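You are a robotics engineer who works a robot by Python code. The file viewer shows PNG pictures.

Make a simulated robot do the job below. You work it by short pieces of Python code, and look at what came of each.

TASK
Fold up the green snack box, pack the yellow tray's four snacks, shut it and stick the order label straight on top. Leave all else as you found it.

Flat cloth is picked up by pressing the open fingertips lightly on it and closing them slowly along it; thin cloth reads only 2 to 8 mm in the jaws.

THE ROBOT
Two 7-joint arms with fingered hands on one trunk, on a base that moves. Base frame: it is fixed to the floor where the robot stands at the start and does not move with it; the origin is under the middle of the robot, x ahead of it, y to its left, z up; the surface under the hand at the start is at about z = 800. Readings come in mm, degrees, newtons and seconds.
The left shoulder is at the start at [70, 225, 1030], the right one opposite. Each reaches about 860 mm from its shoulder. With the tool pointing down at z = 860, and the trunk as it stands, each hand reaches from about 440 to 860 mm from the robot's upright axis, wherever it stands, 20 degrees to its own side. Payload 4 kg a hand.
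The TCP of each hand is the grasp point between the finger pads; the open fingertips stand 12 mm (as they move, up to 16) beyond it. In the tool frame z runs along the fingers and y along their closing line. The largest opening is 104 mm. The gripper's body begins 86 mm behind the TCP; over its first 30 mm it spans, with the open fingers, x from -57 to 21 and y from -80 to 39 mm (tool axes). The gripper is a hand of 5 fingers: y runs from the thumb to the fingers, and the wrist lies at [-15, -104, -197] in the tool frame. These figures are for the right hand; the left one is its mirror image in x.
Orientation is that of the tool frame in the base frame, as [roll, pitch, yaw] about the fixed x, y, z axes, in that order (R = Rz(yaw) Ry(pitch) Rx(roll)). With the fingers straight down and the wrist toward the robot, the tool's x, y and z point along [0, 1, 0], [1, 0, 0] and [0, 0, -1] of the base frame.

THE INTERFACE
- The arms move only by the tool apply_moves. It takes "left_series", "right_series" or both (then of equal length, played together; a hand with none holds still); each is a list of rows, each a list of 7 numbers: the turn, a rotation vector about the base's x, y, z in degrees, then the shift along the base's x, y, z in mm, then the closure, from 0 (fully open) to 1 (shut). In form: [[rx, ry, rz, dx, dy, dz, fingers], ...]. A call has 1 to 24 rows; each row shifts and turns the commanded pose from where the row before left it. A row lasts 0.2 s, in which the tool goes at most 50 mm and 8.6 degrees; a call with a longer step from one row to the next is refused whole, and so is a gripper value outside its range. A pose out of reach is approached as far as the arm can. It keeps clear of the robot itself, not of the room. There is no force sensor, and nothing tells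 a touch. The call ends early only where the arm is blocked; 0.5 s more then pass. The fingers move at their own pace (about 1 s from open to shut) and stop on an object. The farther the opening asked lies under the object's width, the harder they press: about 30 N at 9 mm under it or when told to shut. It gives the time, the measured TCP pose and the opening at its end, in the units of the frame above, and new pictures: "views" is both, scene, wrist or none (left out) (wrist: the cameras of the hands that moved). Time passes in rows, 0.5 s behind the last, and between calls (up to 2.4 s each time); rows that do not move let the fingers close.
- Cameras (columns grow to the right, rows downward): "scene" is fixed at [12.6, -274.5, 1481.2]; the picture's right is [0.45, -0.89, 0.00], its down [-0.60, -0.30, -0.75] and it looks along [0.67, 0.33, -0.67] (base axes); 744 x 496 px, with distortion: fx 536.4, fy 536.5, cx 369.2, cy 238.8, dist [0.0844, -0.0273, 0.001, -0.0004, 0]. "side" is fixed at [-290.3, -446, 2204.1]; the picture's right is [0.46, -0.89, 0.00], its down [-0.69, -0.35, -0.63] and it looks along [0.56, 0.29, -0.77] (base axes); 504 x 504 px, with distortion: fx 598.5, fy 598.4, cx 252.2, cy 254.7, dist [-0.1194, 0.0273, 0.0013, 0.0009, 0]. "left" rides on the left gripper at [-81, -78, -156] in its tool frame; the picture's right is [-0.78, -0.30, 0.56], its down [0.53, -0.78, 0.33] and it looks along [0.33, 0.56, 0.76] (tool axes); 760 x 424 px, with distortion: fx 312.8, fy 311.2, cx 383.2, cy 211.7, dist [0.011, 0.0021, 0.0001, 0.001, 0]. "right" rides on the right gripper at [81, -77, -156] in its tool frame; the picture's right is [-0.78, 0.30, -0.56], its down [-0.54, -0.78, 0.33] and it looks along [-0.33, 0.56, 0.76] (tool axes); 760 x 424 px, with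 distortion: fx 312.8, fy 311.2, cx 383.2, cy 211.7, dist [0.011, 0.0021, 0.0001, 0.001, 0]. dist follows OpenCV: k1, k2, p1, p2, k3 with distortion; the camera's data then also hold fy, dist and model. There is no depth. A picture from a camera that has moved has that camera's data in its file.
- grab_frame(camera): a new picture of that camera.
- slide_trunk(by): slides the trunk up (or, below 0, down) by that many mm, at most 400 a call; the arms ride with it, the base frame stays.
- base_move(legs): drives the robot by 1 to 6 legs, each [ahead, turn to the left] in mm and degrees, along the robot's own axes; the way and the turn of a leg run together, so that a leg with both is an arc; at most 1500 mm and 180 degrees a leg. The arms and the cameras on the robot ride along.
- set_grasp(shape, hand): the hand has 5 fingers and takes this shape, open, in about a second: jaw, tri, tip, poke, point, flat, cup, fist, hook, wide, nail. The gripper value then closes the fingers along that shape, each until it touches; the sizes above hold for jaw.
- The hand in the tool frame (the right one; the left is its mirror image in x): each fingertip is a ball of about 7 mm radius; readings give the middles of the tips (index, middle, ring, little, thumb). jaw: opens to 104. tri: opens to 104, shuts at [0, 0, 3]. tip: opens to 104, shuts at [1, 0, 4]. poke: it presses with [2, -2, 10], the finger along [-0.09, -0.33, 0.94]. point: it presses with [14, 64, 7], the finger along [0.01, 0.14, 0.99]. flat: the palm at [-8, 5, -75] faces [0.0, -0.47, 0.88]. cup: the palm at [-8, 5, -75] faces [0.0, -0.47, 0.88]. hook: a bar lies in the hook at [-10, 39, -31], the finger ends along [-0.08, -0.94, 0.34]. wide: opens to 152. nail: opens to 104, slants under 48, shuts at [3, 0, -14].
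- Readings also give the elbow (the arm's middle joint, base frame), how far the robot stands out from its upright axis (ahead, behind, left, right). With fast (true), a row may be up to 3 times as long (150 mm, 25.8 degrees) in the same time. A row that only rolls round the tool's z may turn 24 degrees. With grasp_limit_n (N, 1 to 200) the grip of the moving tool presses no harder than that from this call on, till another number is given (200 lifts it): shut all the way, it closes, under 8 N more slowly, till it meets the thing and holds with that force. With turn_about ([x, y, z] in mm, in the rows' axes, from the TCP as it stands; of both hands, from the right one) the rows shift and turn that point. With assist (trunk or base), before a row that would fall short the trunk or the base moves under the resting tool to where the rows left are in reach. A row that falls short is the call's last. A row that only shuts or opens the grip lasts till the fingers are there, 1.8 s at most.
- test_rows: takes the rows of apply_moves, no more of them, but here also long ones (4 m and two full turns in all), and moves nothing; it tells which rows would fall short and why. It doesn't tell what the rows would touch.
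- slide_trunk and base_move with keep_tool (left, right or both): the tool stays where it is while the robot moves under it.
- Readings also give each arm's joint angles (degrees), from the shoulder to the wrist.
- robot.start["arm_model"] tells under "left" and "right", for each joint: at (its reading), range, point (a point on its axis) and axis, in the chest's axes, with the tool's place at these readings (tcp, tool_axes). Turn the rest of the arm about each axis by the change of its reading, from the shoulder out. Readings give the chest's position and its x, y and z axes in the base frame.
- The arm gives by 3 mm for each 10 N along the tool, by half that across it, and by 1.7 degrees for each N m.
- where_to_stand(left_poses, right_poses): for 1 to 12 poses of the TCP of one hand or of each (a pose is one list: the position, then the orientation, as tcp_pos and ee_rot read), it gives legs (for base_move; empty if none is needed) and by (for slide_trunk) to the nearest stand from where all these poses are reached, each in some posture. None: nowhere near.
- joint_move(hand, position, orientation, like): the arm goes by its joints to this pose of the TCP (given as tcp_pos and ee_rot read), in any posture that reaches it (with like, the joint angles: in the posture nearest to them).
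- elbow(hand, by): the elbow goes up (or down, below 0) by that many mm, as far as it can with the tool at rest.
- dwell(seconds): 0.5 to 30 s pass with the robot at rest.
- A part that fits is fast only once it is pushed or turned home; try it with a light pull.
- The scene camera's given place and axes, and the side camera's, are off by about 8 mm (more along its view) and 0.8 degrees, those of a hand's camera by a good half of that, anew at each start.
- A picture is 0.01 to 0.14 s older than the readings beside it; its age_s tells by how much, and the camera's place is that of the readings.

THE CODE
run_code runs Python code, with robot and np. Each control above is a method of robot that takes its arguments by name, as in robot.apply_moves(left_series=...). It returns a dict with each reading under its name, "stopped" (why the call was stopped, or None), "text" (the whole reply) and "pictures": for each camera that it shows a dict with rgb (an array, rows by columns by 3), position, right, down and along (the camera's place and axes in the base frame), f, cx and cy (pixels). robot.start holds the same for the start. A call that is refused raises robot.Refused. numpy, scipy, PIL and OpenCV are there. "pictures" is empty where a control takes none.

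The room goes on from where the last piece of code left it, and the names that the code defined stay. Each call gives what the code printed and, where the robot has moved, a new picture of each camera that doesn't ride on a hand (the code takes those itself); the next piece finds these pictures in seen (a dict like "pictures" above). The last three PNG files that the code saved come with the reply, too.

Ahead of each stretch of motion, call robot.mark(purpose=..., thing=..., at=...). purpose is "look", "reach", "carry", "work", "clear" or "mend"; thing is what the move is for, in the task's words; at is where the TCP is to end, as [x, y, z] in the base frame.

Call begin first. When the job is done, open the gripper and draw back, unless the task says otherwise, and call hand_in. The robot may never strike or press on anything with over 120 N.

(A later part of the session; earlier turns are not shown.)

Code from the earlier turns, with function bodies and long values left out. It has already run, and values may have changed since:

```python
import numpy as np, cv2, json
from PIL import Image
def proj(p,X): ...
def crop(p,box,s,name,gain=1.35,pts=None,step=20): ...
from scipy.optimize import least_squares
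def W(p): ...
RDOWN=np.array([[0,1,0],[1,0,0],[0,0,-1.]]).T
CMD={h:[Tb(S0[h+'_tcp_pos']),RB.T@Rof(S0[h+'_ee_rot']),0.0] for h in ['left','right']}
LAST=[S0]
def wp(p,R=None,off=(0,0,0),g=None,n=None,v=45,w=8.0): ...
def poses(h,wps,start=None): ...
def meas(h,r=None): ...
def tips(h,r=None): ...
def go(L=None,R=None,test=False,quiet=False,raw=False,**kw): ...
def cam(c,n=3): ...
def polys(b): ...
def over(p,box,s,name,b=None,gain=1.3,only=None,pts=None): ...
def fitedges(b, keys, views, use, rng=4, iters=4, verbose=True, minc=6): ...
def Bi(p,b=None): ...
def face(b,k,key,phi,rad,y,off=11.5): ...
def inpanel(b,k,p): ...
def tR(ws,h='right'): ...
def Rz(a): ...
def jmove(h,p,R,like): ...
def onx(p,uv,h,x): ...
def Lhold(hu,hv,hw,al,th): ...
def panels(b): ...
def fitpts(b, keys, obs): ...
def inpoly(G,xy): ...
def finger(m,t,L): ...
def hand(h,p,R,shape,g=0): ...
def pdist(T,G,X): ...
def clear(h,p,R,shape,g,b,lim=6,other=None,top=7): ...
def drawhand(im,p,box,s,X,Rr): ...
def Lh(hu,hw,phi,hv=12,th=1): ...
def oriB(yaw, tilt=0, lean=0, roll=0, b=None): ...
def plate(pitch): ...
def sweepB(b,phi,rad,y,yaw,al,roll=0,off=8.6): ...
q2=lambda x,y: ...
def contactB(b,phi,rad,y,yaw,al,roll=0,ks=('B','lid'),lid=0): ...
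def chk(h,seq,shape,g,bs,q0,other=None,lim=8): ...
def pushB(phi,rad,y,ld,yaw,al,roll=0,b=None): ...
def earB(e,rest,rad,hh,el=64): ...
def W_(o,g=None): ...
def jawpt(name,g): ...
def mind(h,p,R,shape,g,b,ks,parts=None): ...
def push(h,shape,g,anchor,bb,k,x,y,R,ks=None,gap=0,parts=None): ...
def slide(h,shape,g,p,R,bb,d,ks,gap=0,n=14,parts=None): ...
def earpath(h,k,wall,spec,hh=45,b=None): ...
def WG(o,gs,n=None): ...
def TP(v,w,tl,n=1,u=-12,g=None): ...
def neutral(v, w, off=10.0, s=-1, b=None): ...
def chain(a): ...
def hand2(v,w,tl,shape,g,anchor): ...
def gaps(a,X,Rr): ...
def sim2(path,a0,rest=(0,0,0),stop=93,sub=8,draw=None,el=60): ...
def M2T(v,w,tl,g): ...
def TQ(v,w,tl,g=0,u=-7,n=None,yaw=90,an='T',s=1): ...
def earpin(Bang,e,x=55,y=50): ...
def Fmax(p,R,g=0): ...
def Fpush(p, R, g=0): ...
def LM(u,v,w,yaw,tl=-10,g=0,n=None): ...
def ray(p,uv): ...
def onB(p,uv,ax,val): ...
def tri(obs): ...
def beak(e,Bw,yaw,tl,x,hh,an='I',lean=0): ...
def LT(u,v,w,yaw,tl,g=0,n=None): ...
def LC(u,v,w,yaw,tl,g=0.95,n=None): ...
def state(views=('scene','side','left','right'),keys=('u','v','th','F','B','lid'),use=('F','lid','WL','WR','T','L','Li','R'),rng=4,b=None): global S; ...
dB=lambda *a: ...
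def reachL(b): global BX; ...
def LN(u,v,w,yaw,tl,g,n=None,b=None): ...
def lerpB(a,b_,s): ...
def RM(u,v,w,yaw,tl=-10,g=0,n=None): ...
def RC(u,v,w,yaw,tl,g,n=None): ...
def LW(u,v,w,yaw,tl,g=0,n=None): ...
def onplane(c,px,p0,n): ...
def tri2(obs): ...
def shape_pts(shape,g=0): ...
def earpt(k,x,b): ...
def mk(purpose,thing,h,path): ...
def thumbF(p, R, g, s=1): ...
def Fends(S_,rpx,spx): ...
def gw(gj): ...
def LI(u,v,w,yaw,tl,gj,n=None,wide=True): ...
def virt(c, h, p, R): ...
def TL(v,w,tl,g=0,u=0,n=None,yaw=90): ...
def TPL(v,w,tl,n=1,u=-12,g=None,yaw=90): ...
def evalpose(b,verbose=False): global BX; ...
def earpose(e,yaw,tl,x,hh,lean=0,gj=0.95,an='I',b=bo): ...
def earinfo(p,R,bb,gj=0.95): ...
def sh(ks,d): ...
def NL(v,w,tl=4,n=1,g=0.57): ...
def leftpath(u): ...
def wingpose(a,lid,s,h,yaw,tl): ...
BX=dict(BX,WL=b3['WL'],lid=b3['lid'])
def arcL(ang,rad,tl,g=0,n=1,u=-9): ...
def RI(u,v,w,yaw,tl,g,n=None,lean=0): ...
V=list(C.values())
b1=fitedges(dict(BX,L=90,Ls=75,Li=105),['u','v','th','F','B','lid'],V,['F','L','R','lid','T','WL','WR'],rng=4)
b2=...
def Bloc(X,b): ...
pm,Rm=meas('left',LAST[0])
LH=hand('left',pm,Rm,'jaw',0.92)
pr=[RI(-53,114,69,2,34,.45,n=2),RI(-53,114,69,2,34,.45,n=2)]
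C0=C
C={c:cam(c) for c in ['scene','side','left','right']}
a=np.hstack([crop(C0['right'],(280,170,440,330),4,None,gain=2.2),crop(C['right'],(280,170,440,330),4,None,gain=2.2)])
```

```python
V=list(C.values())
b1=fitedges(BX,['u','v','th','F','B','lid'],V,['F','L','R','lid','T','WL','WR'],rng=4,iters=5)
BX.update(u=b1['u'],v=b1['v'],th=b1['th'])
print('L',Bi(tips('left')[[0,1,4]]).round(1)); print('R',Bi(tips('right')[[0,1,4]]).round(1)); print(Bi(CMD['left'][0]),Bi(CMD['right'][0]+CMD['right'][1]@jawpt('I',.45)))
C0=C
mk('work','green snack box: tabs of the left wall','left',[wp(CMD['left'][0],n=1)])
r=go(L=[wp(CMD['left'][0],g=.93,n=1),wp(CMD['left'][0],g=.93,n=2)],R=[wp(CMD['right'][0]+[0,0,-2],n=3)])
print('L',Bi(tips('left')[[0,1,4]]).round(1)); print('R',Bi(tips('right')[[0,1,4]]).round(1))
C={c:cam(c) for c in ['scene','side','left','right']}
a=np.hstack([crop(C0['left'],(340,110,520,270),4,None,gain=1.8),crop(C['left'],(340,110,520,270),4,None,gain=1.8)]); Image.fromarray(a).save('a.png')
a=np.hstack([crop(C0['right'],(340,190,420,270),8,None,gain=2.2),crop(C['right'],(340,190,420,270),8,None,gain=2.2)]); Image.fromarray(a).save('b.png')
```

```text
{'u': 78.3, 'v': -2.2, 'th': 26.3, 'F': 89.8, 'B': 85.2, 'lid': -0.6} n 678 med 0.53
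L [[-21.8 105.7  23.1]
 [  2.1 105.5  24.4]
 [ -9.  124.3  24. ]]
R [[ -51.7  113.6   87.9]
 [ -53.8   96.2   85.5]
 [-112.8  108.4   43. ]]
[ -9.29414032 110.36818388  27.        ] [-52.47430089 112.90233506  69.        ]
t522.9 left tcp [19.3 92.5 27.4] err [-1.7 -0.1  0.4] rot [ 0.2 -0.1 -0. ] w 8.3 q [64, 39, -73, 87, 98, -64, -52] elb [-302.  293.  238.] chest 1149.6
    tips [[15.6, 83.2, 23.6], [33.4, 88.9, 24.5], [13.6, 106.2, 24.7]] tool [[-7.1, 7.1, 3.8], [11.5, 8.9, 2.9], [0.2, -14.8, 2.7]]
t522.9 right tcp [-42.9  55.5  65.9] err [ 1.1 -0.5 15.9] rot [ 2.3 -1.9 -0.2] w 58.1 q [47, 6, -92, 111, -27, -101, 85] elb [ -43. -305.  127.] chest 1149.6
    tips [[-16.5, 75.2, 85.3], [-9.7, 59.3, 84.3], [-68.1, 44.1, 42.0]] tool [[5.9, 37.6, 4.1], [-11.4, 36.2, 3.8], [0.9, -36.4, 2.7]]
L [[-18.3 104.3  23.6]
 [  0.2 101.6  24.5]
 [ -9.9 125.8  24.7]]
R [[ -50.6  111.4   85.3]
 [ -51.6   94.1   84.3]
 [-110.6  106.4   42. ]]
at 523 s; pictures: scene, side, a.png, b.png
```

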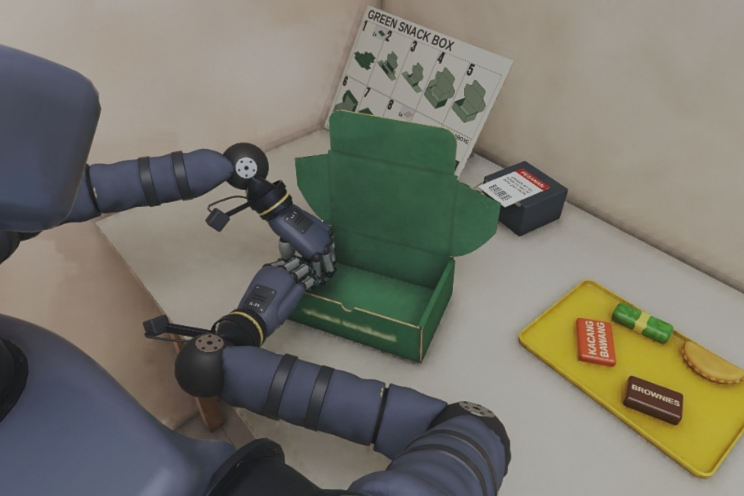

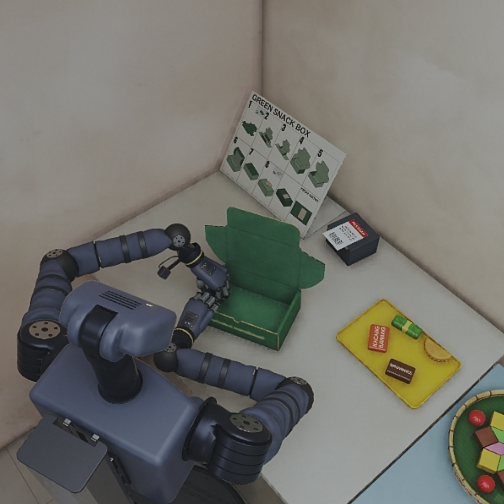

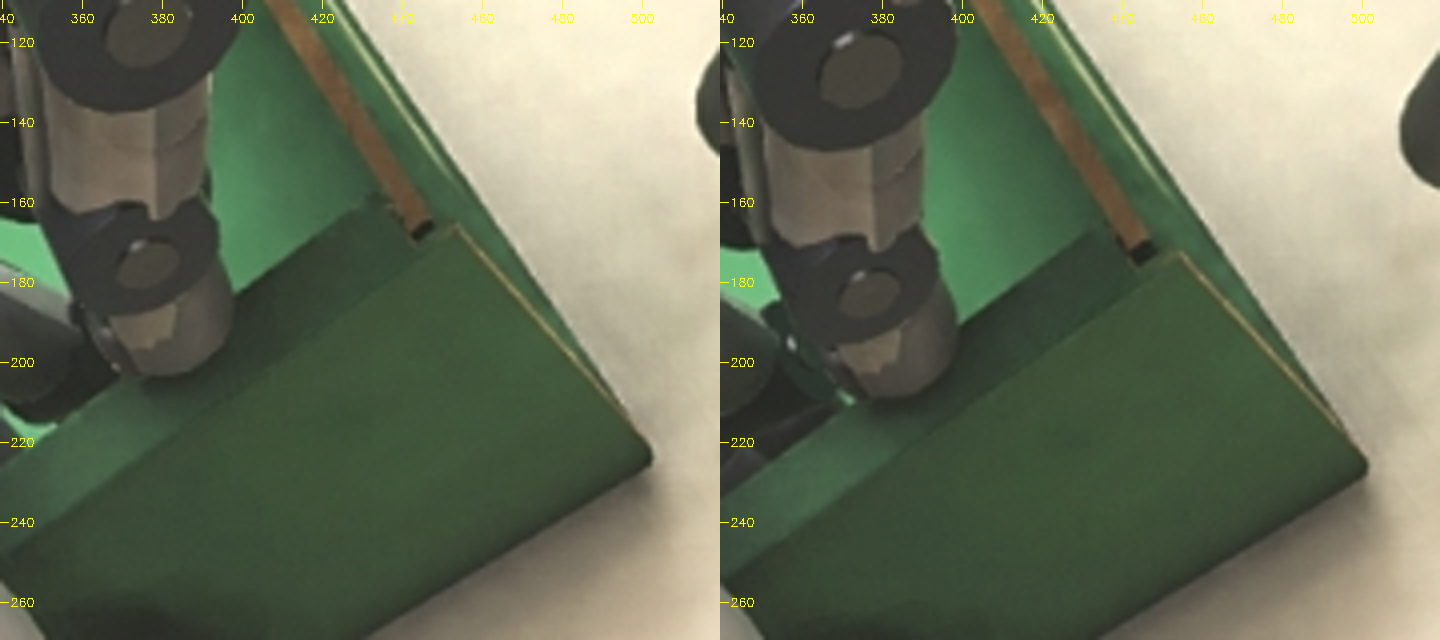

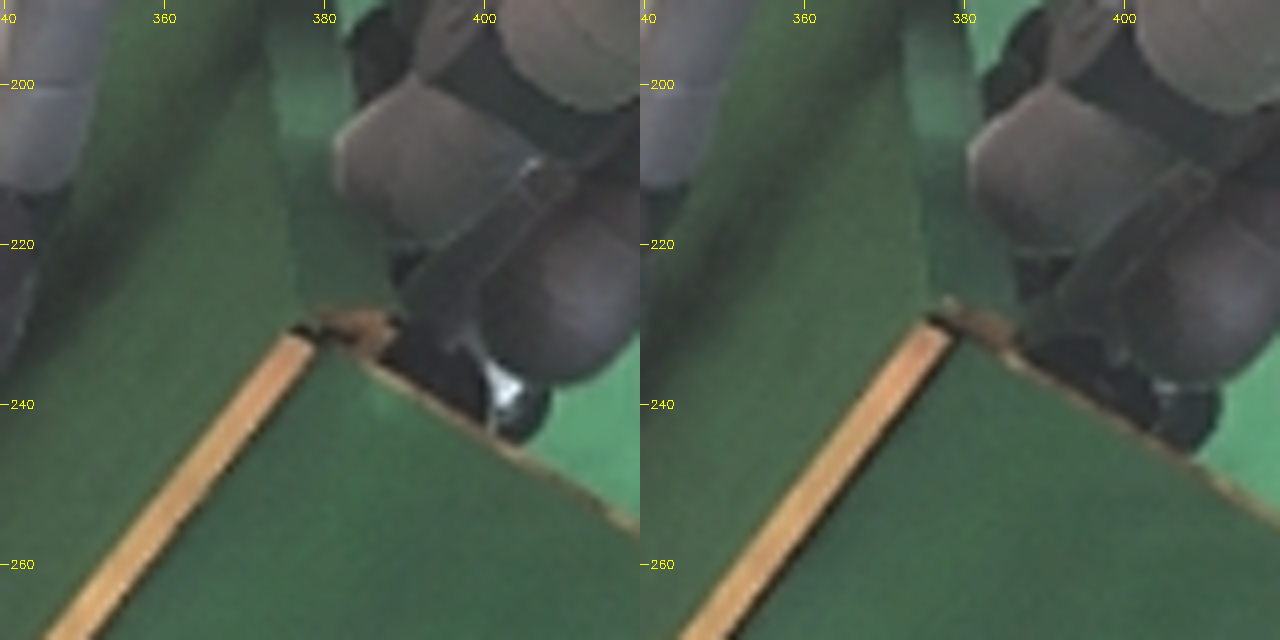

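```python
pr=[RI(-54,112,88,2,34,.45,n=1),RI(-62,100,112,8,31,.45,n=1)]
C0=C
mk('clear','green snack box: left wall','right',pr)
pl=[wp(CMD['left'][0],n=2),LC(-9,113.5,30,-90,0,.76,n=2)]
r=go(L=pl,R=pr)
print('L',Bi(tips('left')[[0,1,4]]).round(1)); print('R',Bi(tips('right')[[0,1,4]]).round(1))
C={c:cam(c) for c in ['scene','side','left','right']}
a=np.hstack([crop(C0['left'],(340,110,520,270),4,None,gain=1.8),crop(C['left'],(340,110,520,270),4,None,gain=1.8)]); Image.fromarray(a).save('a.png')
crop(C['right'],(240,130,500,380),4,'b.png',gain=2.0)
V=list(C.values())
b1=fitedges(BX,['u','v','th','F','B','lid','L'],V,['F','L','R','lid','T','WL','WR'],rng=4,iters=5)
```

```text
t524.8 left tcp [17.9 93.3 30.9] err [-1.9 -2.2  0.9] rot [-0.  -0.1 -0.3] w 23.7 q [64, 40, -73, 89, 97, -62, -48] elb [-304.  297.  236.] chest 1150.5
    tips [[21.7, 73.1, 26.8], [35.8, 80.8, 27.1], [9.5, 111.2, 26.8]] tool [[-5.5, 19.8, 4.1], [10.5, 19.1, 3.9], [0.3, -19.8, 4.1]]
t524.8 right tcp [-44.4  37.1  95.6] err [ 0.6  0.3 -1. ] rot [-0.1  0.  -0.1] w 55.2 q [51, 11, -87, 122, -15, -99, 78] elb [ -22. -330.  144.] chest 1150.5
    tips [[-21.4, 60.1, 110.3], [-10.7, 46.3, 110.9], [-69.5, 21.0, 74.6]] tool [[6.1, 34.9, 3.8], [-11.4, 36.2, 3.8], [0.9, -36.4, 2.7]]
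L [[-17.3  92.6  26.8]
 [ -1.3  93.2  27.1]
 [-11.3 132.2  26.8]]
R [[ -61.7  100.1  110.3]
 [ -58.2   82.9  110.9]
 [-122.2   86.3   74.6]]
{'u': 79.1, 'v': -7.8, 'th': 22.6, 'F': 85.4, 'B': 92.6, 'lid': -8.0, 'L': 88.9} n 761 med 0.73
at 525 s; pictures: scene, side, a.png, b.png
```

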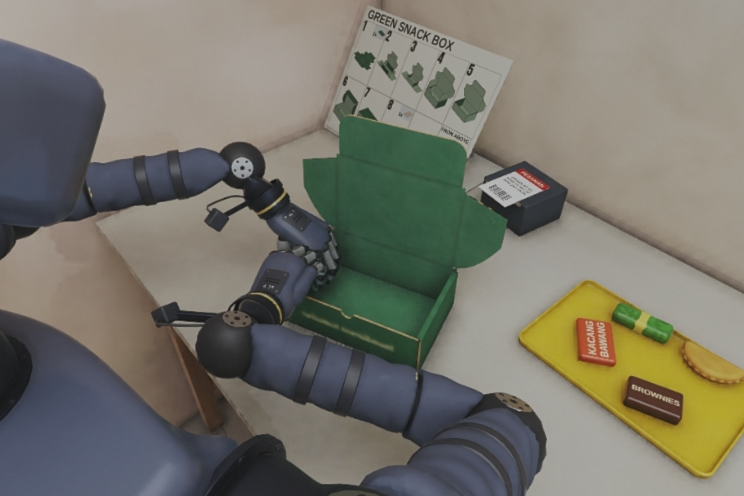

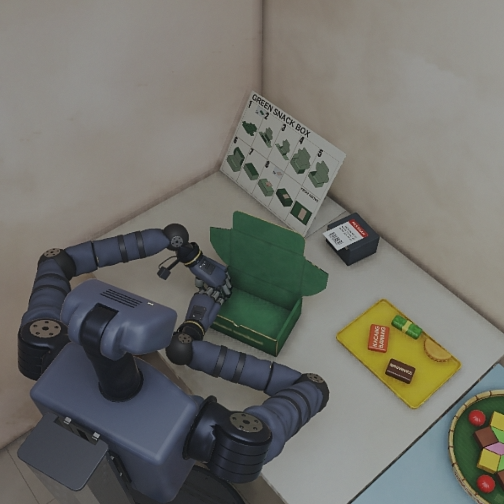

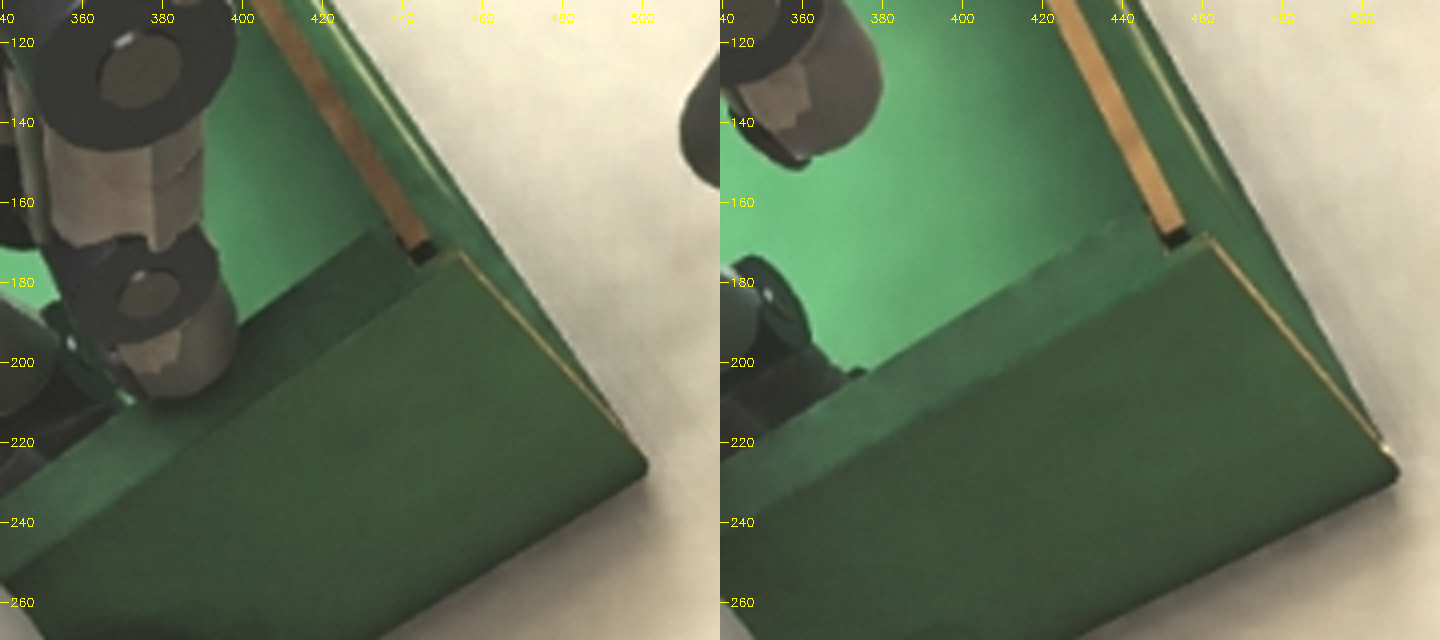

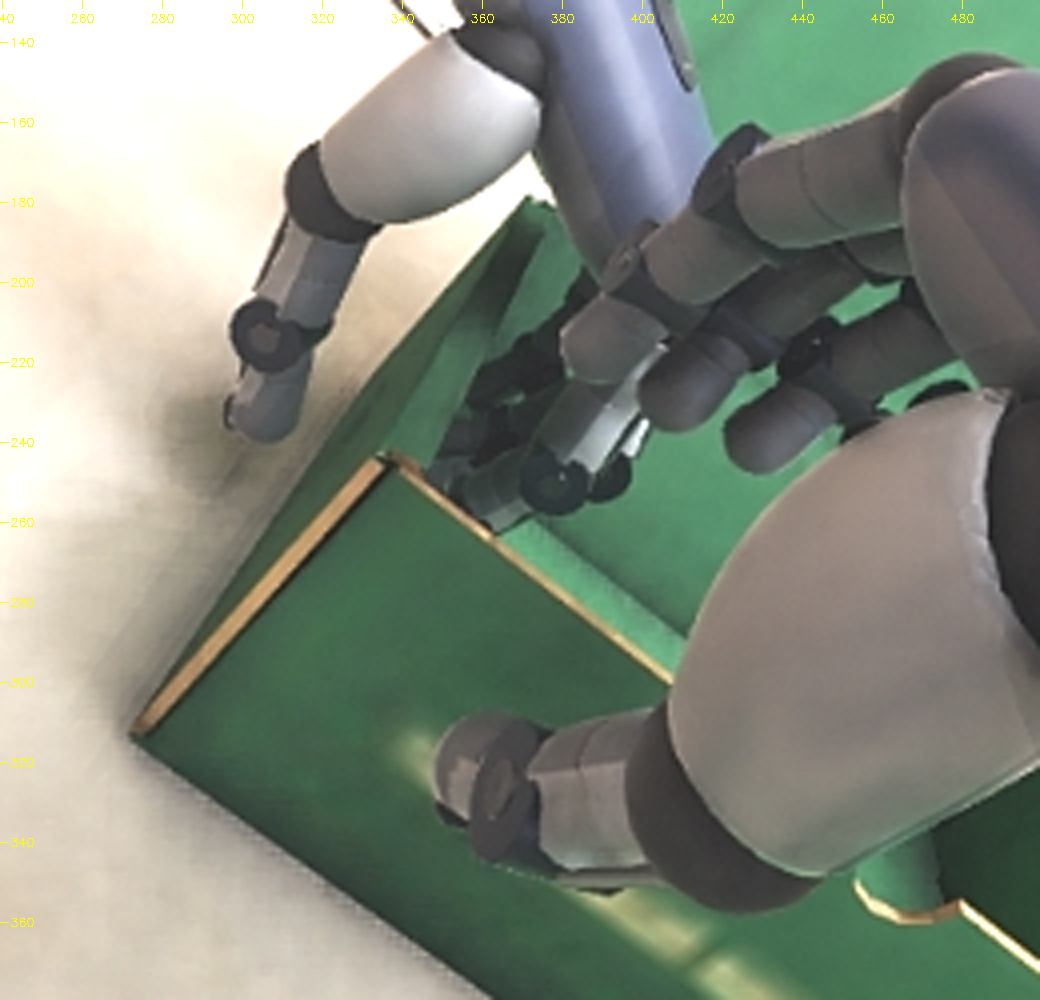

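```python
b1=dict(BX,u=74,v=-11,th=21.5,F=90,B=86,lid=-1,Ls=88,Li=92)
for rg in (7,5,3):
    b1=fitedges(b1,['u','v','th'],V,['F','L','R','lid','T','WL','WR'],rng=rg,iters=4)
b1=fitedges(b1,['u','v','th','F','B','lid','L','WL','WR','T'],V,['F','L','R','lid','T','WL','WR'],rng=3,iters=4)
over(C['scene'],(240,100,520,390),4,'a.png',b1,only=['F','L','R','lid','WL','WR','T'])
print('L',Bloc(tips('left')[[0,1,2,4]],b1).round(1))
SN={c:cam(c,8) for c in ['scene','side']}
crop(SN['scene'],(560,270,744,450),6,'b.png',gain=1.4)
crop(SN['side'],(350,295,470,405),9,'c.png',gain=1.5)
```

```text
{'u': 70.4, 'v': -11.8, 'th': 22.8} n 887 med 0.75
{'u': 70.4, 'v': -11.8, 'th': 22.8} n 856 med 0.75
{'u': 70.3, 'v': -11.6, 'th': 22.7} n 746 med 0.51
{'u': 70.2, 'v': -11.3, 'th': 22.6, 'F': 89.8, 'B': 85.4, 'lid': -0.8, 'L': 89.0, 'WL': -5.7, 'WR': -1.5, 'T': 2.1} n 744 med 0.44
L [[-12.4  96.6  27.3]
 [  3.5  98.3  27.5]
 [ 20.5  97.9  31.5]
 [ -9.  136.5  27.2]]
at 525 s; pictures: a.png, b.png, c.png
```

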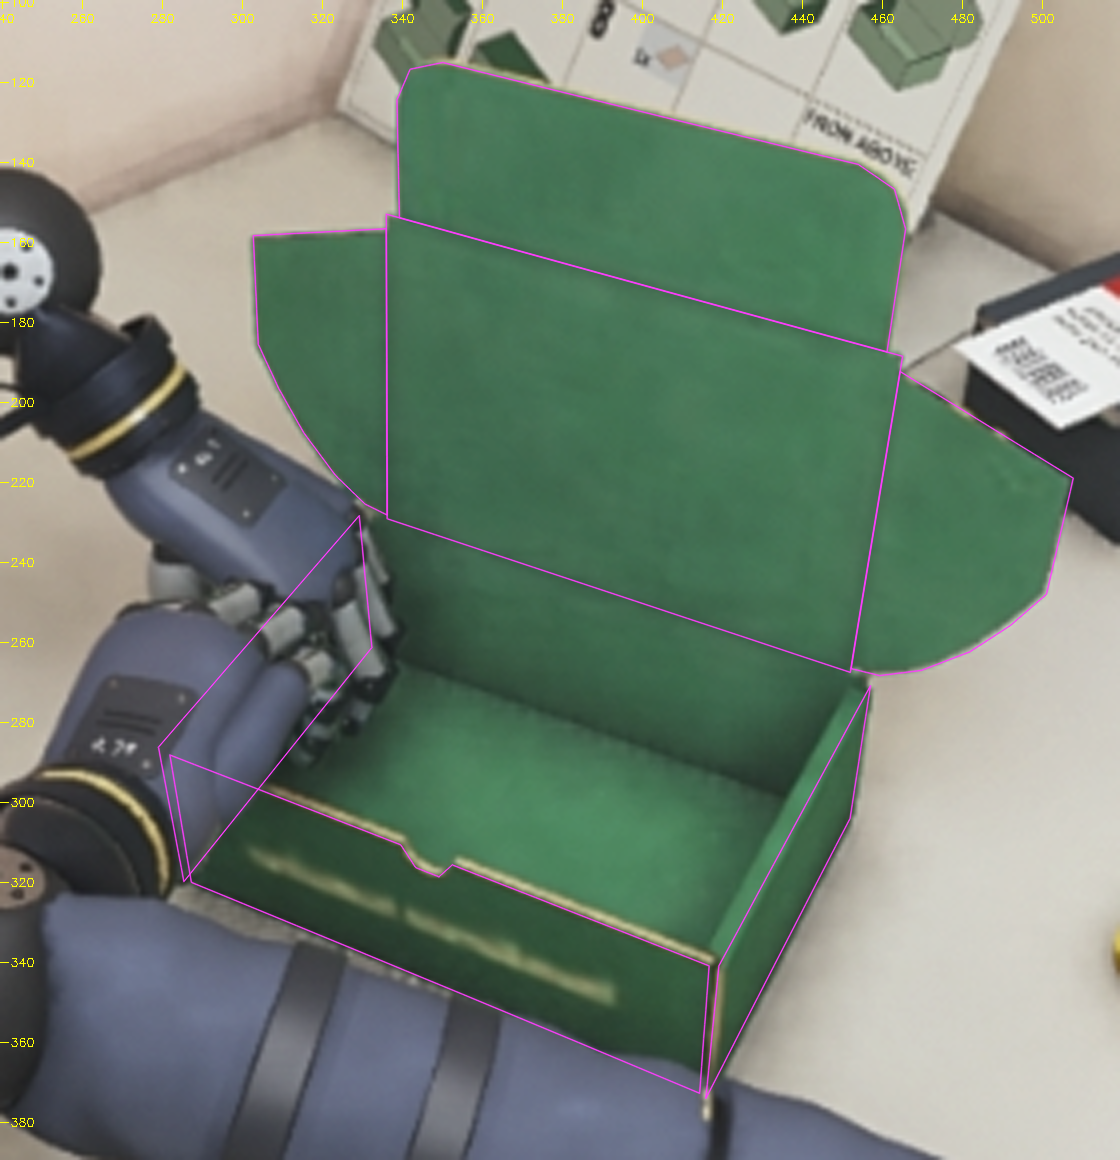

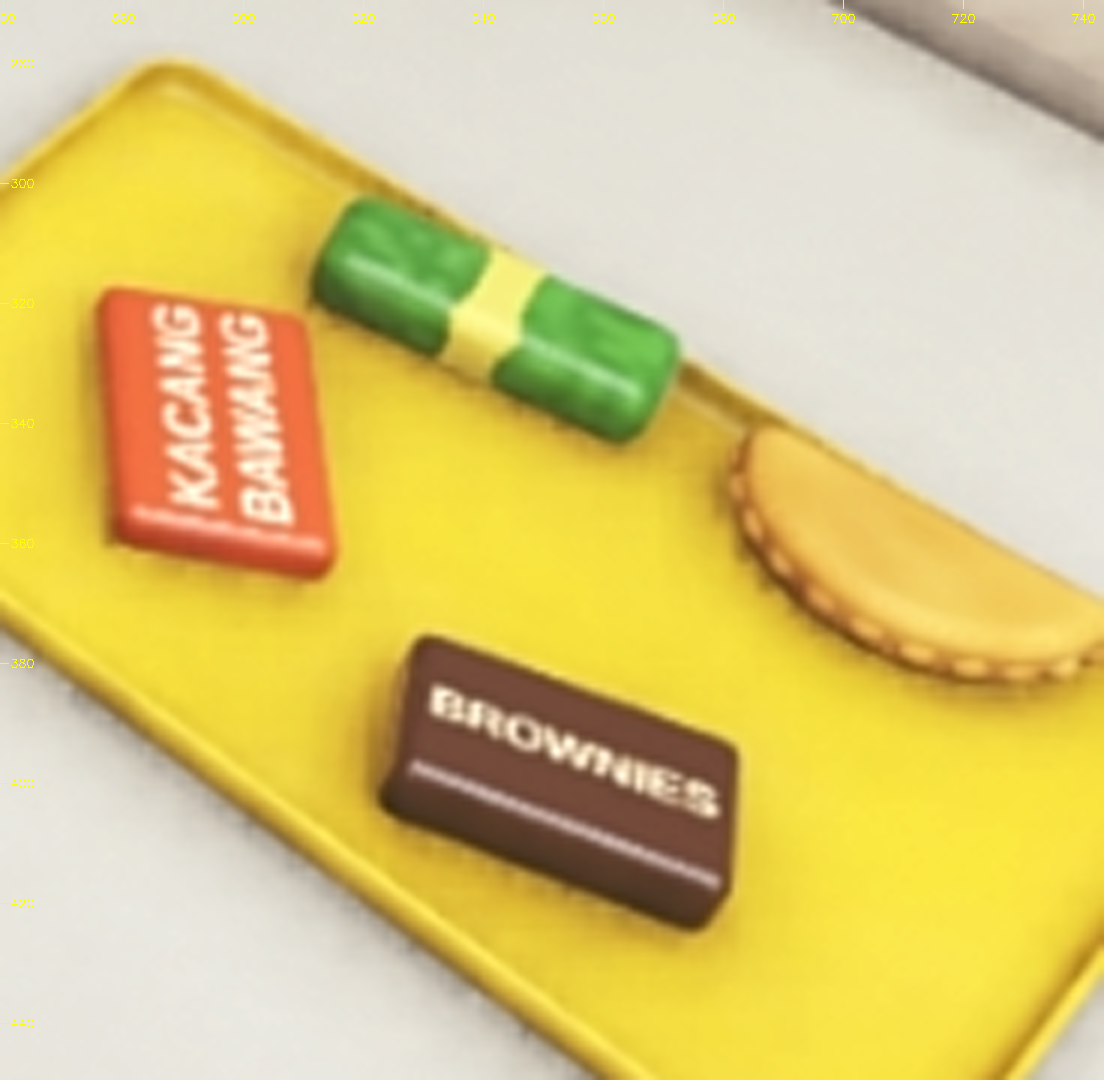

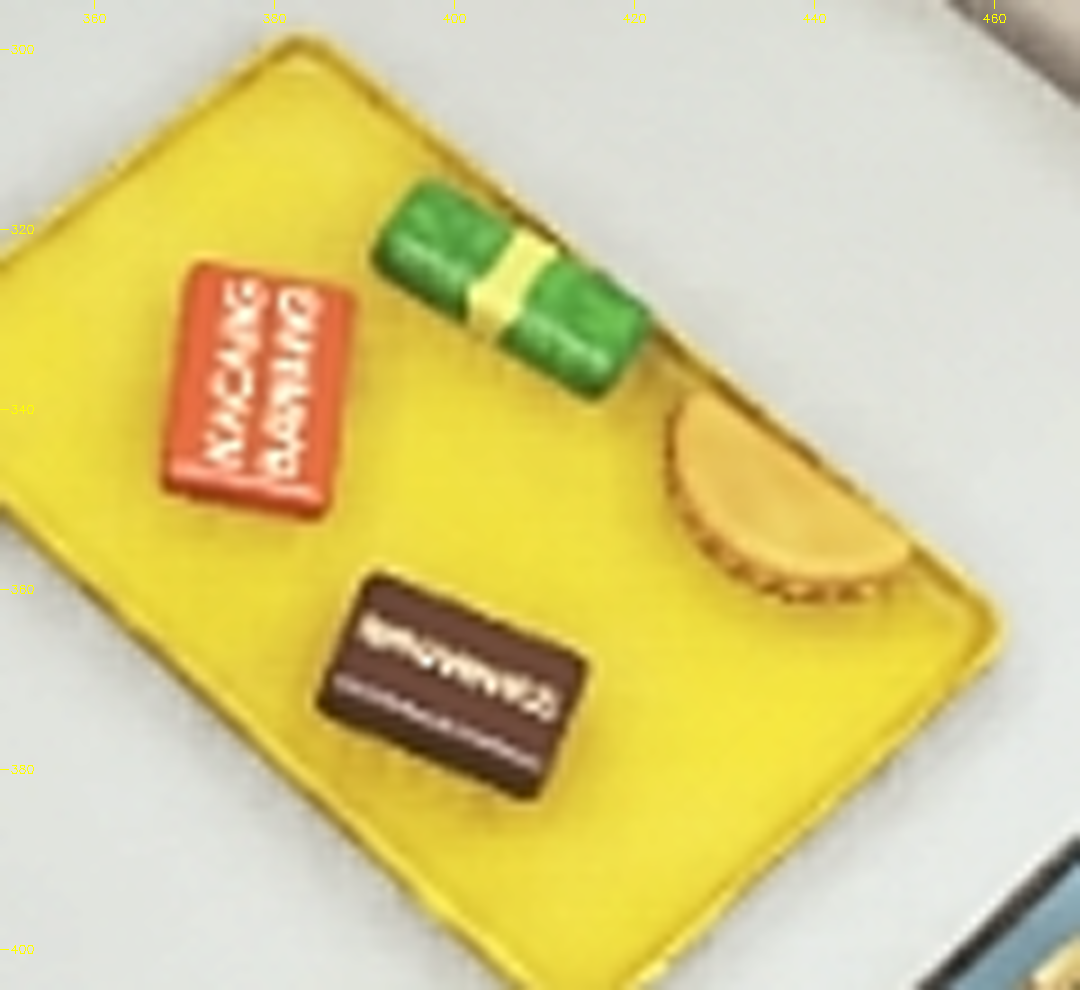

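```python
BX.update({k:b1[k] for k in ['u','v','th','F','B','lid','WL','WR','T']}); BX.update(L=89.5,Ls=88,Li=92.5,R=89.5)
from scipy import ndimage as ndi
def silo(p,seed,rad,thr=0.5,up=6,bgpx=None,cols=None):
    x0,y0=int(seed[0]-rad),int(seed[1]-rad); im=p['rgb'][max(y0,0):y0+2*rad,max(x0,0):x0+2*rad].astype(np.float32)
    im=cv2.resize(im,None,fx=up,fy=up,interpolation=cv2.INTER_CUBIC); return im,x0,y0
def seg(p,kind,seed,rad,up=6):
    im,x0,y0=silo(p,seed,rad,up=up); r,g,b=im[...,0],im[...,1],im[...,2]
    yb=np.median(im.reshape(-1,3)[((r>1.0*g)&(g>0.82*r)&(b<0.5*g)).ravel()],axis=0)
    if kind=='red': m=g<(yb[1]*0.5+0.5*0.42*yb[0])
    if kind=='brown': m=r<(yb[0]*0.5+0.5*0.42*yb[0])
    if kind=='green': m=(r<(yb[0]*0.5+0.5*0.35*yb[0]))&(g>r)
    m=ndi.binary_opening(m,iterations=3); lab,n=ndi.label(m)
    keep=[i for i in range(1,n+1) if (lab==i).sum()>40*up*up and np.hypot(*(np.array(ndi.center_of_mass(lab==i))[::-1]/up+[x0,y0]-seed))<rad*0.5]
    m=np.isin(lab,keep); P=np.argwhere(m)[:,::-1]; hull=cv2.convexHull(P.astype(np.int32))[:,0]
    return (hull+.5)/up-.5+[x0,y0]
dirs=np.array([(np.cos(a),np.sin(a)) for a in np.radians(np.arange(0,360,7.5))])
sph=np.array([(np.cos(e)*np.cos(a),np.cos(e)*np.sin(a),np.sin(e)) for e in np.radians(np.arange(-90,91,15)) for a in np.radians(np.arange(0,360,15))])
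def rbox(x,w0=3):
    u,v,yaw,a,b,h,r=x
    c=np.array([(i*(a/2-r),j*(b/2-r),k) for i in(-1,1) for j in(-1,1) for k in(r,h-r)])
    return ((c[:,None]+r*sph[None]).reshape(-1,3))@Rz(yaw).T+[u,v,w0]
def fitsn(x0,hulls,model=rbox,free_w=False):
    def f(x):
        P=W(model(x[:len(x0)],*( [x[-1]] if free_w else [])))
        return np.concatenate([(proj(p,P)@dirs.T).max(0)-(h@dirs.T).max(0) for p,h in hulls])
    s=least_squares(f,list(x0)+([3] if free_w else []),loss='soft_l1',f_scale=.5); print(s.x.round(1),'rms',np.sqrt((s.fun**2).mean()).round(2)); return s.x
sd={'red':((596,342),(378,338),(300,-290,40,75,52,18,4)),'brown':((653,400),(400,371),(265,-405,-70,70,48,25,4)),'green':((642,323),(406,327),(385,-315,-85,85,32,25,8))}
SNK={}
for k,(a,b,x0) in sd.items():
    hs=[(SN['scene'],seg(SN['scene'],k,np.array(a),44)),(SN['side'],seg(SN['side'],k,np.array(b),24))]
    print(k); SNK[k]=fitsn(x0,hs); fitsn(x0,hs,free_w=True)
# pastry
for a,b in [((684.5,341),(407+20,338)),]:
    print(tri2([(SN['scene'],a),(SN['side'],b)]))
for nm,px in [('tipL',(426.5,337.8)),('tipR',(451,355.5)),('arc',(430.5,353)),('arc2',(423.5,345)),('arc3',(440,361.3))]:
    print(nm,[onplane(SN['side'],px,np.array([0,0,w_]),np.array([0,0,1.])).round(0) for w_ in (10,22)])
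for nm,px in [('tipL',(684.5,340.5)),('arc',(699,373)),('arc2',(681,352)),('arc3',(724,383))]:
    print(nm,[onplane(SN['scene'],px,np.array([0,0,w_]),np.array([0,0,1.])).round(0) for w_ in (10,22)])
```

```text
red
[ 264.3 -307.5   37.1   28.3   60.5  121.2   14.2] rms 2.79
[ 249.5 -312.2   35.9   22.3   58.1  117.7   11.1   21. ] rms 2.77
brown
[ 259.5 -396.5  -67.    69.2   44.2   21.2    4.5] rms 0.33
[ 261.8 -396.   -67.2   70.5   43.8   25.7    6.2   -2.5] rms 0.22
green
[ 378.7 -316.7  -79.5   84.5   35.6   21.5    9. ] rms 0.21
[ 378.7 -316.7  -79.5   84.5   35.7   21.3    9.     3.1] rms 0.21
[ 396.39189228 -376.59674819    9.44662401]
tipL [array([ 395., -376.,   10.]), array([ 387., -379.,   22.])]
tipR [array([ 403., -456.,   10.]), array([ 395., -458.,   22.])]
arc [array([ 366., -414.,   10.]), array([ 359., -417.,   22.])]
arc2 [array([ 371., -386.,   10.]), array([ 363., -389.,   22.])]
arc3 [array([ 366., -448.,   10.]), array([ 358., -450.,   22.])]
tipL [array([ 397., -376.,   10.]), array([ 385., -377.,   22.])]
arc [array([ 355., -417.,   10.]), array([ 343., -417.,   22.])]
arc2 [array([ 372., -383.,   10.]), array([ 360., -384.,   22.])]
arc3 [array([ 365., -446.,   10.]), array([ 353., -447.,   22.])]
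at 525 s; pictures: none, as the robot has not moved
```

```python
def seg2(p,seed,rad,up=6):
    im,x0,y0=silo(p,seed,rad,up=up); r,g,b=im[...,0],im[...,1],im[...,2]
    m=(g<0.66*r)&(r>0.55*np.percentile(r,80))
    m=ndi.binary_opening(m,iterations=4); lab,n=ndi.label(m); i=1+np.argmax([(lab==i).sum() for i in range(1,n+1)])
    P=np.argwhere(lab==i)[:,::-1]; hull=cv2.convexHull(P.astype(np.int32))[:,0]
    return (hull+.5)/up-.5+[x0,y0]
hs=[(SN['scene'],seg2(SN['scene'],np.array((596,342)),32)),(SN['side'],seg2(SN['side'],np.array((378,338)),18))]
SNK['red']=fitsn((300,-290,40,70,48,14,4),hs); fitsn((300,-290,40,70,48,14,4),hs,free_w=True)
def half(x,w0=3):
    u,v,yaw,a,b,h=x
    t=np.radians(np.arange(90,271,10)); o=[]
    for k,z in ((0.93,0),(1,h*0.2),(0.9,h*0.55),(0.8,h*0.9),(0.72,h)):
        o.append(np.c_[np.cos(t)*b*k-(1-k)*b*0.2,np.sin(t)*a/2*k,np.full(len(t),z)])
    return np.vstack(o)@Rz(yaw).T+[u,v,w0]
hp=[(SN['scene'],np.array([(684,341),(688,340),(744,372.5),(746,376),(742,380),(735,382.7),(724,383.7),(712,381.5),(700,375.5),(690,368),(683,359),(680.5,351),(681.5,344)])),
    (SN['side'],np.array([(426,338),(428,337.8),(450.8,355),(451.3,357),(448,360),(443,361.5),(437,361.5),(431,358.5),(426,354),(423.5,348),(423.4,342)]))]
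SNK['pastry']=fitsn((398,-419,-0,85,42,20),hp,model=half)
def draw(p,box,s,name):
    im=crop(p,box,s,None,gain=1.4)
    for k,x in SNK.items():
        P=proj(p,W((half if k=='pastry' else rbox)(x))); h=cv2.convexHull(P.astype(np.float32))[:,0]
        cv2.polylines(im,[np.round(((h-box[:2]+.5)*s-.5)*8).astype(np.int32)],True,(0,0,255),1,cv2.LINE_AA,3)
    Image.fromarray(im).save(name)
draw(SN['scene'],(560,270,744,450),6,'a.png'); draw(SN['side'],(350,295,470,405),9,'b.png')
for px in [(383,298.3),(460.8,364),(414.5,408.5),(336,339)]: print(onplane(SN['side'],px,np.array([0,0,12]),np.array([0,0,1.])).round(0))
for px in [(588,280),(704,477),(518,338),(680,330),(720,359)]: print(onplane(SN['scene'],px,np.array([0,0,12]),np.array([0,0,1.])).round(0))
print(tri2([(SN['scene'],(587.5,280)),(SN['side'],(383.2,298.6))]))
```

```text
[ 292.6 -289.6   36.2   77.6   51.    15.2    4. ] rms 0.23
[ 294.8 -288.9   36.4   57.5   31.6   -2.1   -5.     8.7] rms 0.17
[ 400.6 -417.5    2.8   85.9   44.6   14.6] rms 0.42
[ 401. -209.   12.]
[ 401. -490.   12.]
[ 209. -493.   12.]
[ 202. -218.   12.]
[ 399. -210.   12.]
[ 207. -490.   12.]
[ 206. -211.   12.]
[ 410. -362.   12.]
[ 401. -425.   12.]
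[ 404.06255517 -207.51429714    6.45186008]
at 525 s; pictures: a.png, b.png
```

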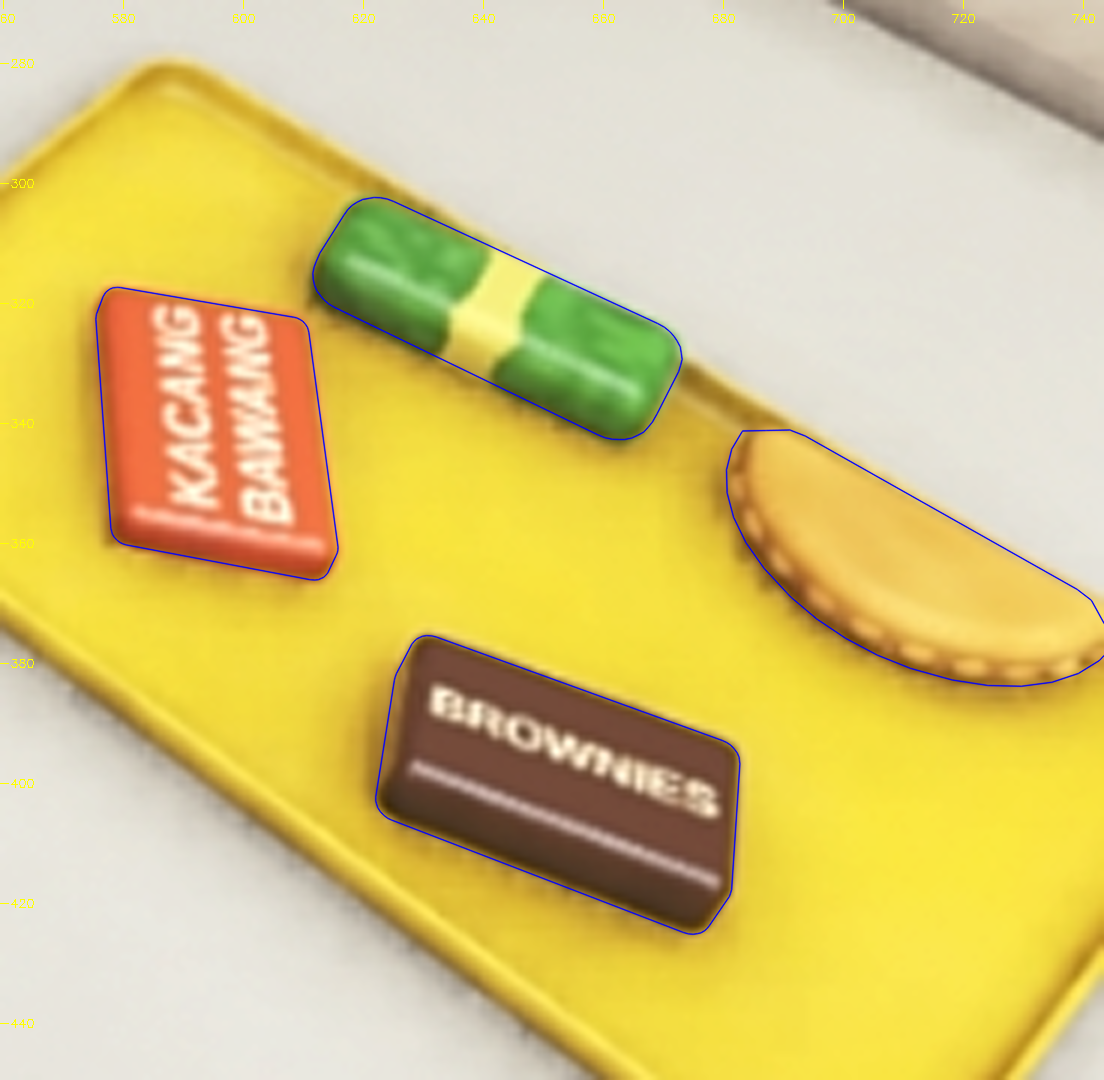

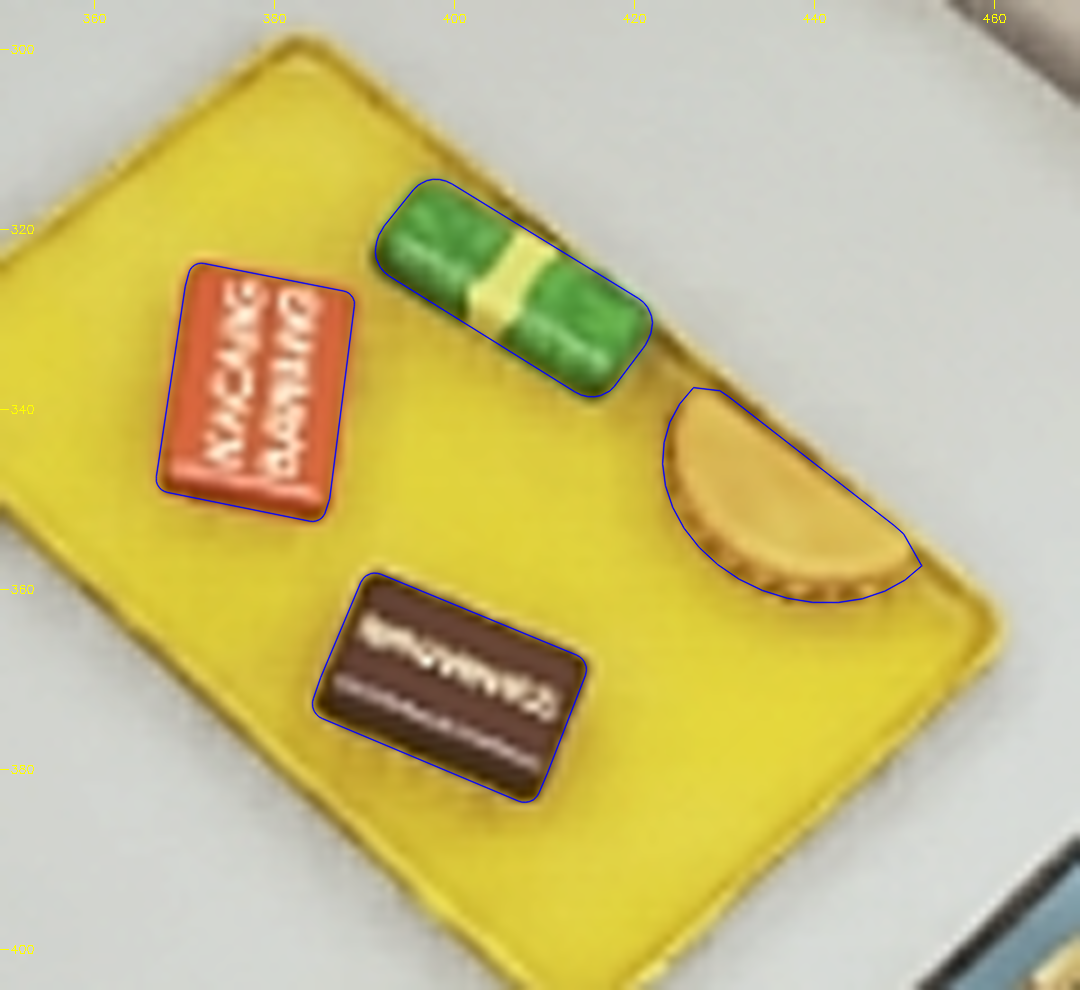

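```python
for g in (0.4,0.55):
    N,Cc,Rr=shape_pts('jaw',g)
    for z0 in range(-120,11,10):
        d=Rr**2-(Cc[:,2]-z0)**2; m=d>0
        if m.any():
            rr=np.sqrt(d[m]); print(g,z0,'x',(Cc[m,0]-rr).min().round(),(Cc[m,0]+rr).max().round(),'y',(Cc[m,1]-rr).min().round(),(Cc[m,1]+rr).max().round())
```

```text
0.4 -120 x -52.0 21.0 y -97.0 -8.0
0.4 -110 x -54.0 22.0 y -81.0 7.0
0.4 -100 x -56.0 22.0 y -49.0 23.0
0.4 -90 x -58.0 25.0 y -45.0 38.0
0.4 -80 x -59.0 24.0 y -48.0 46.0
0.4 -70 x -56.0 21.0 y -51.0 50.0
0.4 -60 x -55.0 20.0 y -54.0 55.0
0.4 -50 x -54.0 19.0 y -57.0 61.0
0.4 -40 x -53.0 18.0 y -55.0 67.0
0.4 -30 x -51.0 17.0 y -54.0 66.0
0.4 -20 x -49.0 16.0 y -54.0 63.0
0.4 -10 x -46.0 14.0 y -51.0 60.0
0.4 0 x -35.0 14.0 y -47.0 53.0
0.4 10 x -15.0 9.0 y -39.0 42.0
0.55 -120 x -52.0 21.0 y -97.0 -8.0
0.55 -110 x -54.0 22.0 y -81.0 7.0
0.55 -100 x -56.0 22.0 y -49.0 23.0
0.55 -90 x -58.0 25.0 y -45.0 38.0
0.55 -80 x -59.0 24.0 y -48.0 46.0
0.55 -70 x -56.0 21.0 y -50.0 48.0
0.55 -60 x -55.0 20.0 y -52.0 53.0
0.55 -50 x -54.0 19.0 y -55.0 58.0
0.55 -40 x -52.0 19.0 y -54.0 62.0
0.55 -30 x -51.0 18.0 y -51.0 63.0
0.55 -20 x -50.0 16.0 y -49.0 59.0
0.55 -10 x -47.0 15.0 y -45.0 55.0
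0.55 0 x -35.0 13.0 y -41.0 47.0
0.55 10 x -15.0 9.0 y -32.0 34.0
at 525 s; pictures: none, as the robot has not moved
```

```python
import itertools,time
from scipy.optimize import minimize
DIM={'red':(77,51,15),'brown':(69,44,21),'green':(85,36,22),'pastry':(86,45,18)}
def gof(wd): return 1-wd/104
HM={}
for k,(a,b,h) in DIM.items():
    N,Cc,Rr=shape_pts('jaw',gof(b+7)); m=(Cc[:,2]>-100)&(N!='camera'); HM[k]=(Cc[m][::2].copy(),Rr[m][::2].copy())
    t=np.array([i for i in range(len(N)) if N[i].endswith('tip')]); HM[k]=(np.vstack([HM[k][0],Cc[t]]),np.r_[HM[k][1],Rr[t]])
def foot(k):
    a,b,h=DIM[k]
    if k=='pastry': t=np.radians(np.arange(90,271,22.5)); return np.c_[22.5+45*np.cos(t),43*np.sin(t)]
    c=5 if k=='green' else 2
    return np.array([(b/2,a/2-c),(b/2-c,a/2),(-b/2+c,a/2),(-b/2,a/2-c),(-b/2,-a/2+c),(-b/2+c,-a/2),(b/2-c,-a/2),(b/2,-a/2+c)])
FT={k:foot(k) for k in DIM}
def nrm(P):
    e=np.roll(P,-1,0)-P; n=np.c_[e[:,1],-e[:,0]]; n/=np.linalg.norm(n,axis=1,keepdims=True); return n,(n*P).sum(1)
def R2(a): a=np.radians(a); return np.array([[np.cos(a),-np.sin(a)],[np.sin(a),np.cos(a)]])
def Rfast(yaw,lean):
    y,l=np.radians([yaw,lean]); cy,sy,cl,sl=np.cos(y),np.sin(y),np.cos(l),np.sin(l)
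    return np.array([[cy,-sy,0],[sy,cy,0],[0,0,1]])@np.array([[1,0,0],[0,cl,-sl],[0,sl,cl]])@RDOWN
def cons(x,order):
    out=[]; prev=[]
    for i,k in enumerate(order):
        u,v,yaw,lean=x[4*i:4*i+4]; R=Rfast(yaw,lean); Cc,Rr=HM[k]
        X=(Cc-[-2,0,3.5])@R.T+[u,v,13]; low=X[:,2]-Rr<84
        Xl,Rl=X[low],Rr[low]
        out+=[(Xl[:,0]-Rl+75.5).min(),(75.5+0.08*Xl[:,2]-Xl[:,0]-Rl).min(),(110-Xl[:,1]-Rl).min(),(110+Xl[:,1]-Rl).min(),(X[:,2]-Rr).min()]
        P=FT[k]@R2(yaw).T+[u,v]; n,c=nrm(P)
        out+=[P[:,0].min()+62,77-P[:,0].max(),98-P[:,1].max(),98+P[:,1].min()]
        for (P2,n2,c2,h2) in prev:
            out.append(max((P@n2.T-c2).min(0).max(),(P2@n.T-c).min(0).max()))
            d2=(X[:,:2]@n2.T-c2).max(1); dz=X[:,2]-h2-2.5
            out.append((np.where((d2>0)&(dz>0),np.hypot(d2,dz),np.maximum(d2,dz))-Rr).min())
        prev.append((P,n,c,DIM[k][2]))
    return np.array(out)
def solve(order,rs):
    x0=np.concatenate([[rs.uniform(-25,30),rs.uniform(-70,70),rs.uniform(-30,110),0] for k in order])
    bd=[(-50,50),(-85,85),(-40,112),(-14,22)]*len(order)+[(-50,8)]
    s=minimize(lambda z:-z[-1],np.r_[x0,-30],jac=lambda z:np.r_[np.zeros(len(z)-1),-1],constraints=[dict(type='ineq',fun=lambda z:cons(z[:-1],order)-z[-1])],bounds=bd,method='SLSQP',options=dict(maxiter=60,eps=0.05))
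    return cons(s.x[:-1],order).min(),order,s.x[:-1]
rs=np.random.RandomState(0); RES=[]; t0=time.time(); perms=list(itertools.permutations(DIM))
while time.time()-t0<100: RES.append(solve(perms[rs.randint(24)],rs))
RES.sort(key=lambda t:-t[0]); print(len(RES))
for m,o,x in RES[:8]: print(round(m,1),o,x.reshape(-1,4).round(0).tolist())
```

```text
74
-0.1 ('red', 'brown', 'green', 'pastry') [[-19.0, -60.0, -0.0, -8.0], [-30.0, 18.0, -21.0, -14.0], [28.0, -10.0, 71.0, -12.0], [42.0, 49.0, 112.0, -14.0]]
-2.4 ('pastry', 'red', 'green', 'brown') [[-26.0, 64.0, -19.0, 5.0], [-25.0, -58.0, -11.0, -14.0], [37.0, 48.0, 90.0, -14.0], [20.0, -6.0, 19.0, -14.0]]
-6.7 ('green', 'pastry', 'brown', 'red') [[-3.0, -62.0, -40.0, -14.0], [-38.0, 62.0, 55.0, 0.0], [31.0, 60.0, 56.0, -14.0], [4.0, 12.0, -31.0, -14.0]]
-7.6 ('brown', 'red', 'pastry', 'green') [[40.0, -59.0, 111.0, 5.0], [-25.0, -24.0, 11.0, 0.0], [31.0, -14.0, 55.0, -14.0], [-2.0, 41.0, 100.0, 14.0]]
-8.1 ('pastry', 'brown', 'green', 'red') [[6.0, -66.0, 6.0, 0.0], [-30.0, -14.0, 59.0, 0.0], [35.0, 65.0, -39.0, 0.0], [23.0, 1.0, 59.0, 0.0]]
-9.0 ('pastry', 'brown', 'green', 'red') [[21.0, -5.0, 13.0, -5.0], [24.0, 66.0, 23.0, -2.0], [-25.0, 50.0, 66.0, -14.0], [-31.0, -14.0, -20.0, 3.0]]
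-10.0 ('red', 'pastry', 'green', 'brown') [[31.0, 26.0, 33.0, -14.0], [-26.0, 5.0, -4.0, 0.0], [37.0, -26.0, 111.0, -14.0], [-31.0, 66.0, 33.0, 0.0]]
-10.0 ('red', 'green', 'brown', 'pastry') [[20.0, 28.0, 93.0, 0.0], [-28.0, -3.0, 68.0, -14.0], [10.0, -61.0, 103.0, 12.0], [-8.0, 67.0, 61.0, 5.0]]
at 525 s; pictures: none, as the robot has not moved
```

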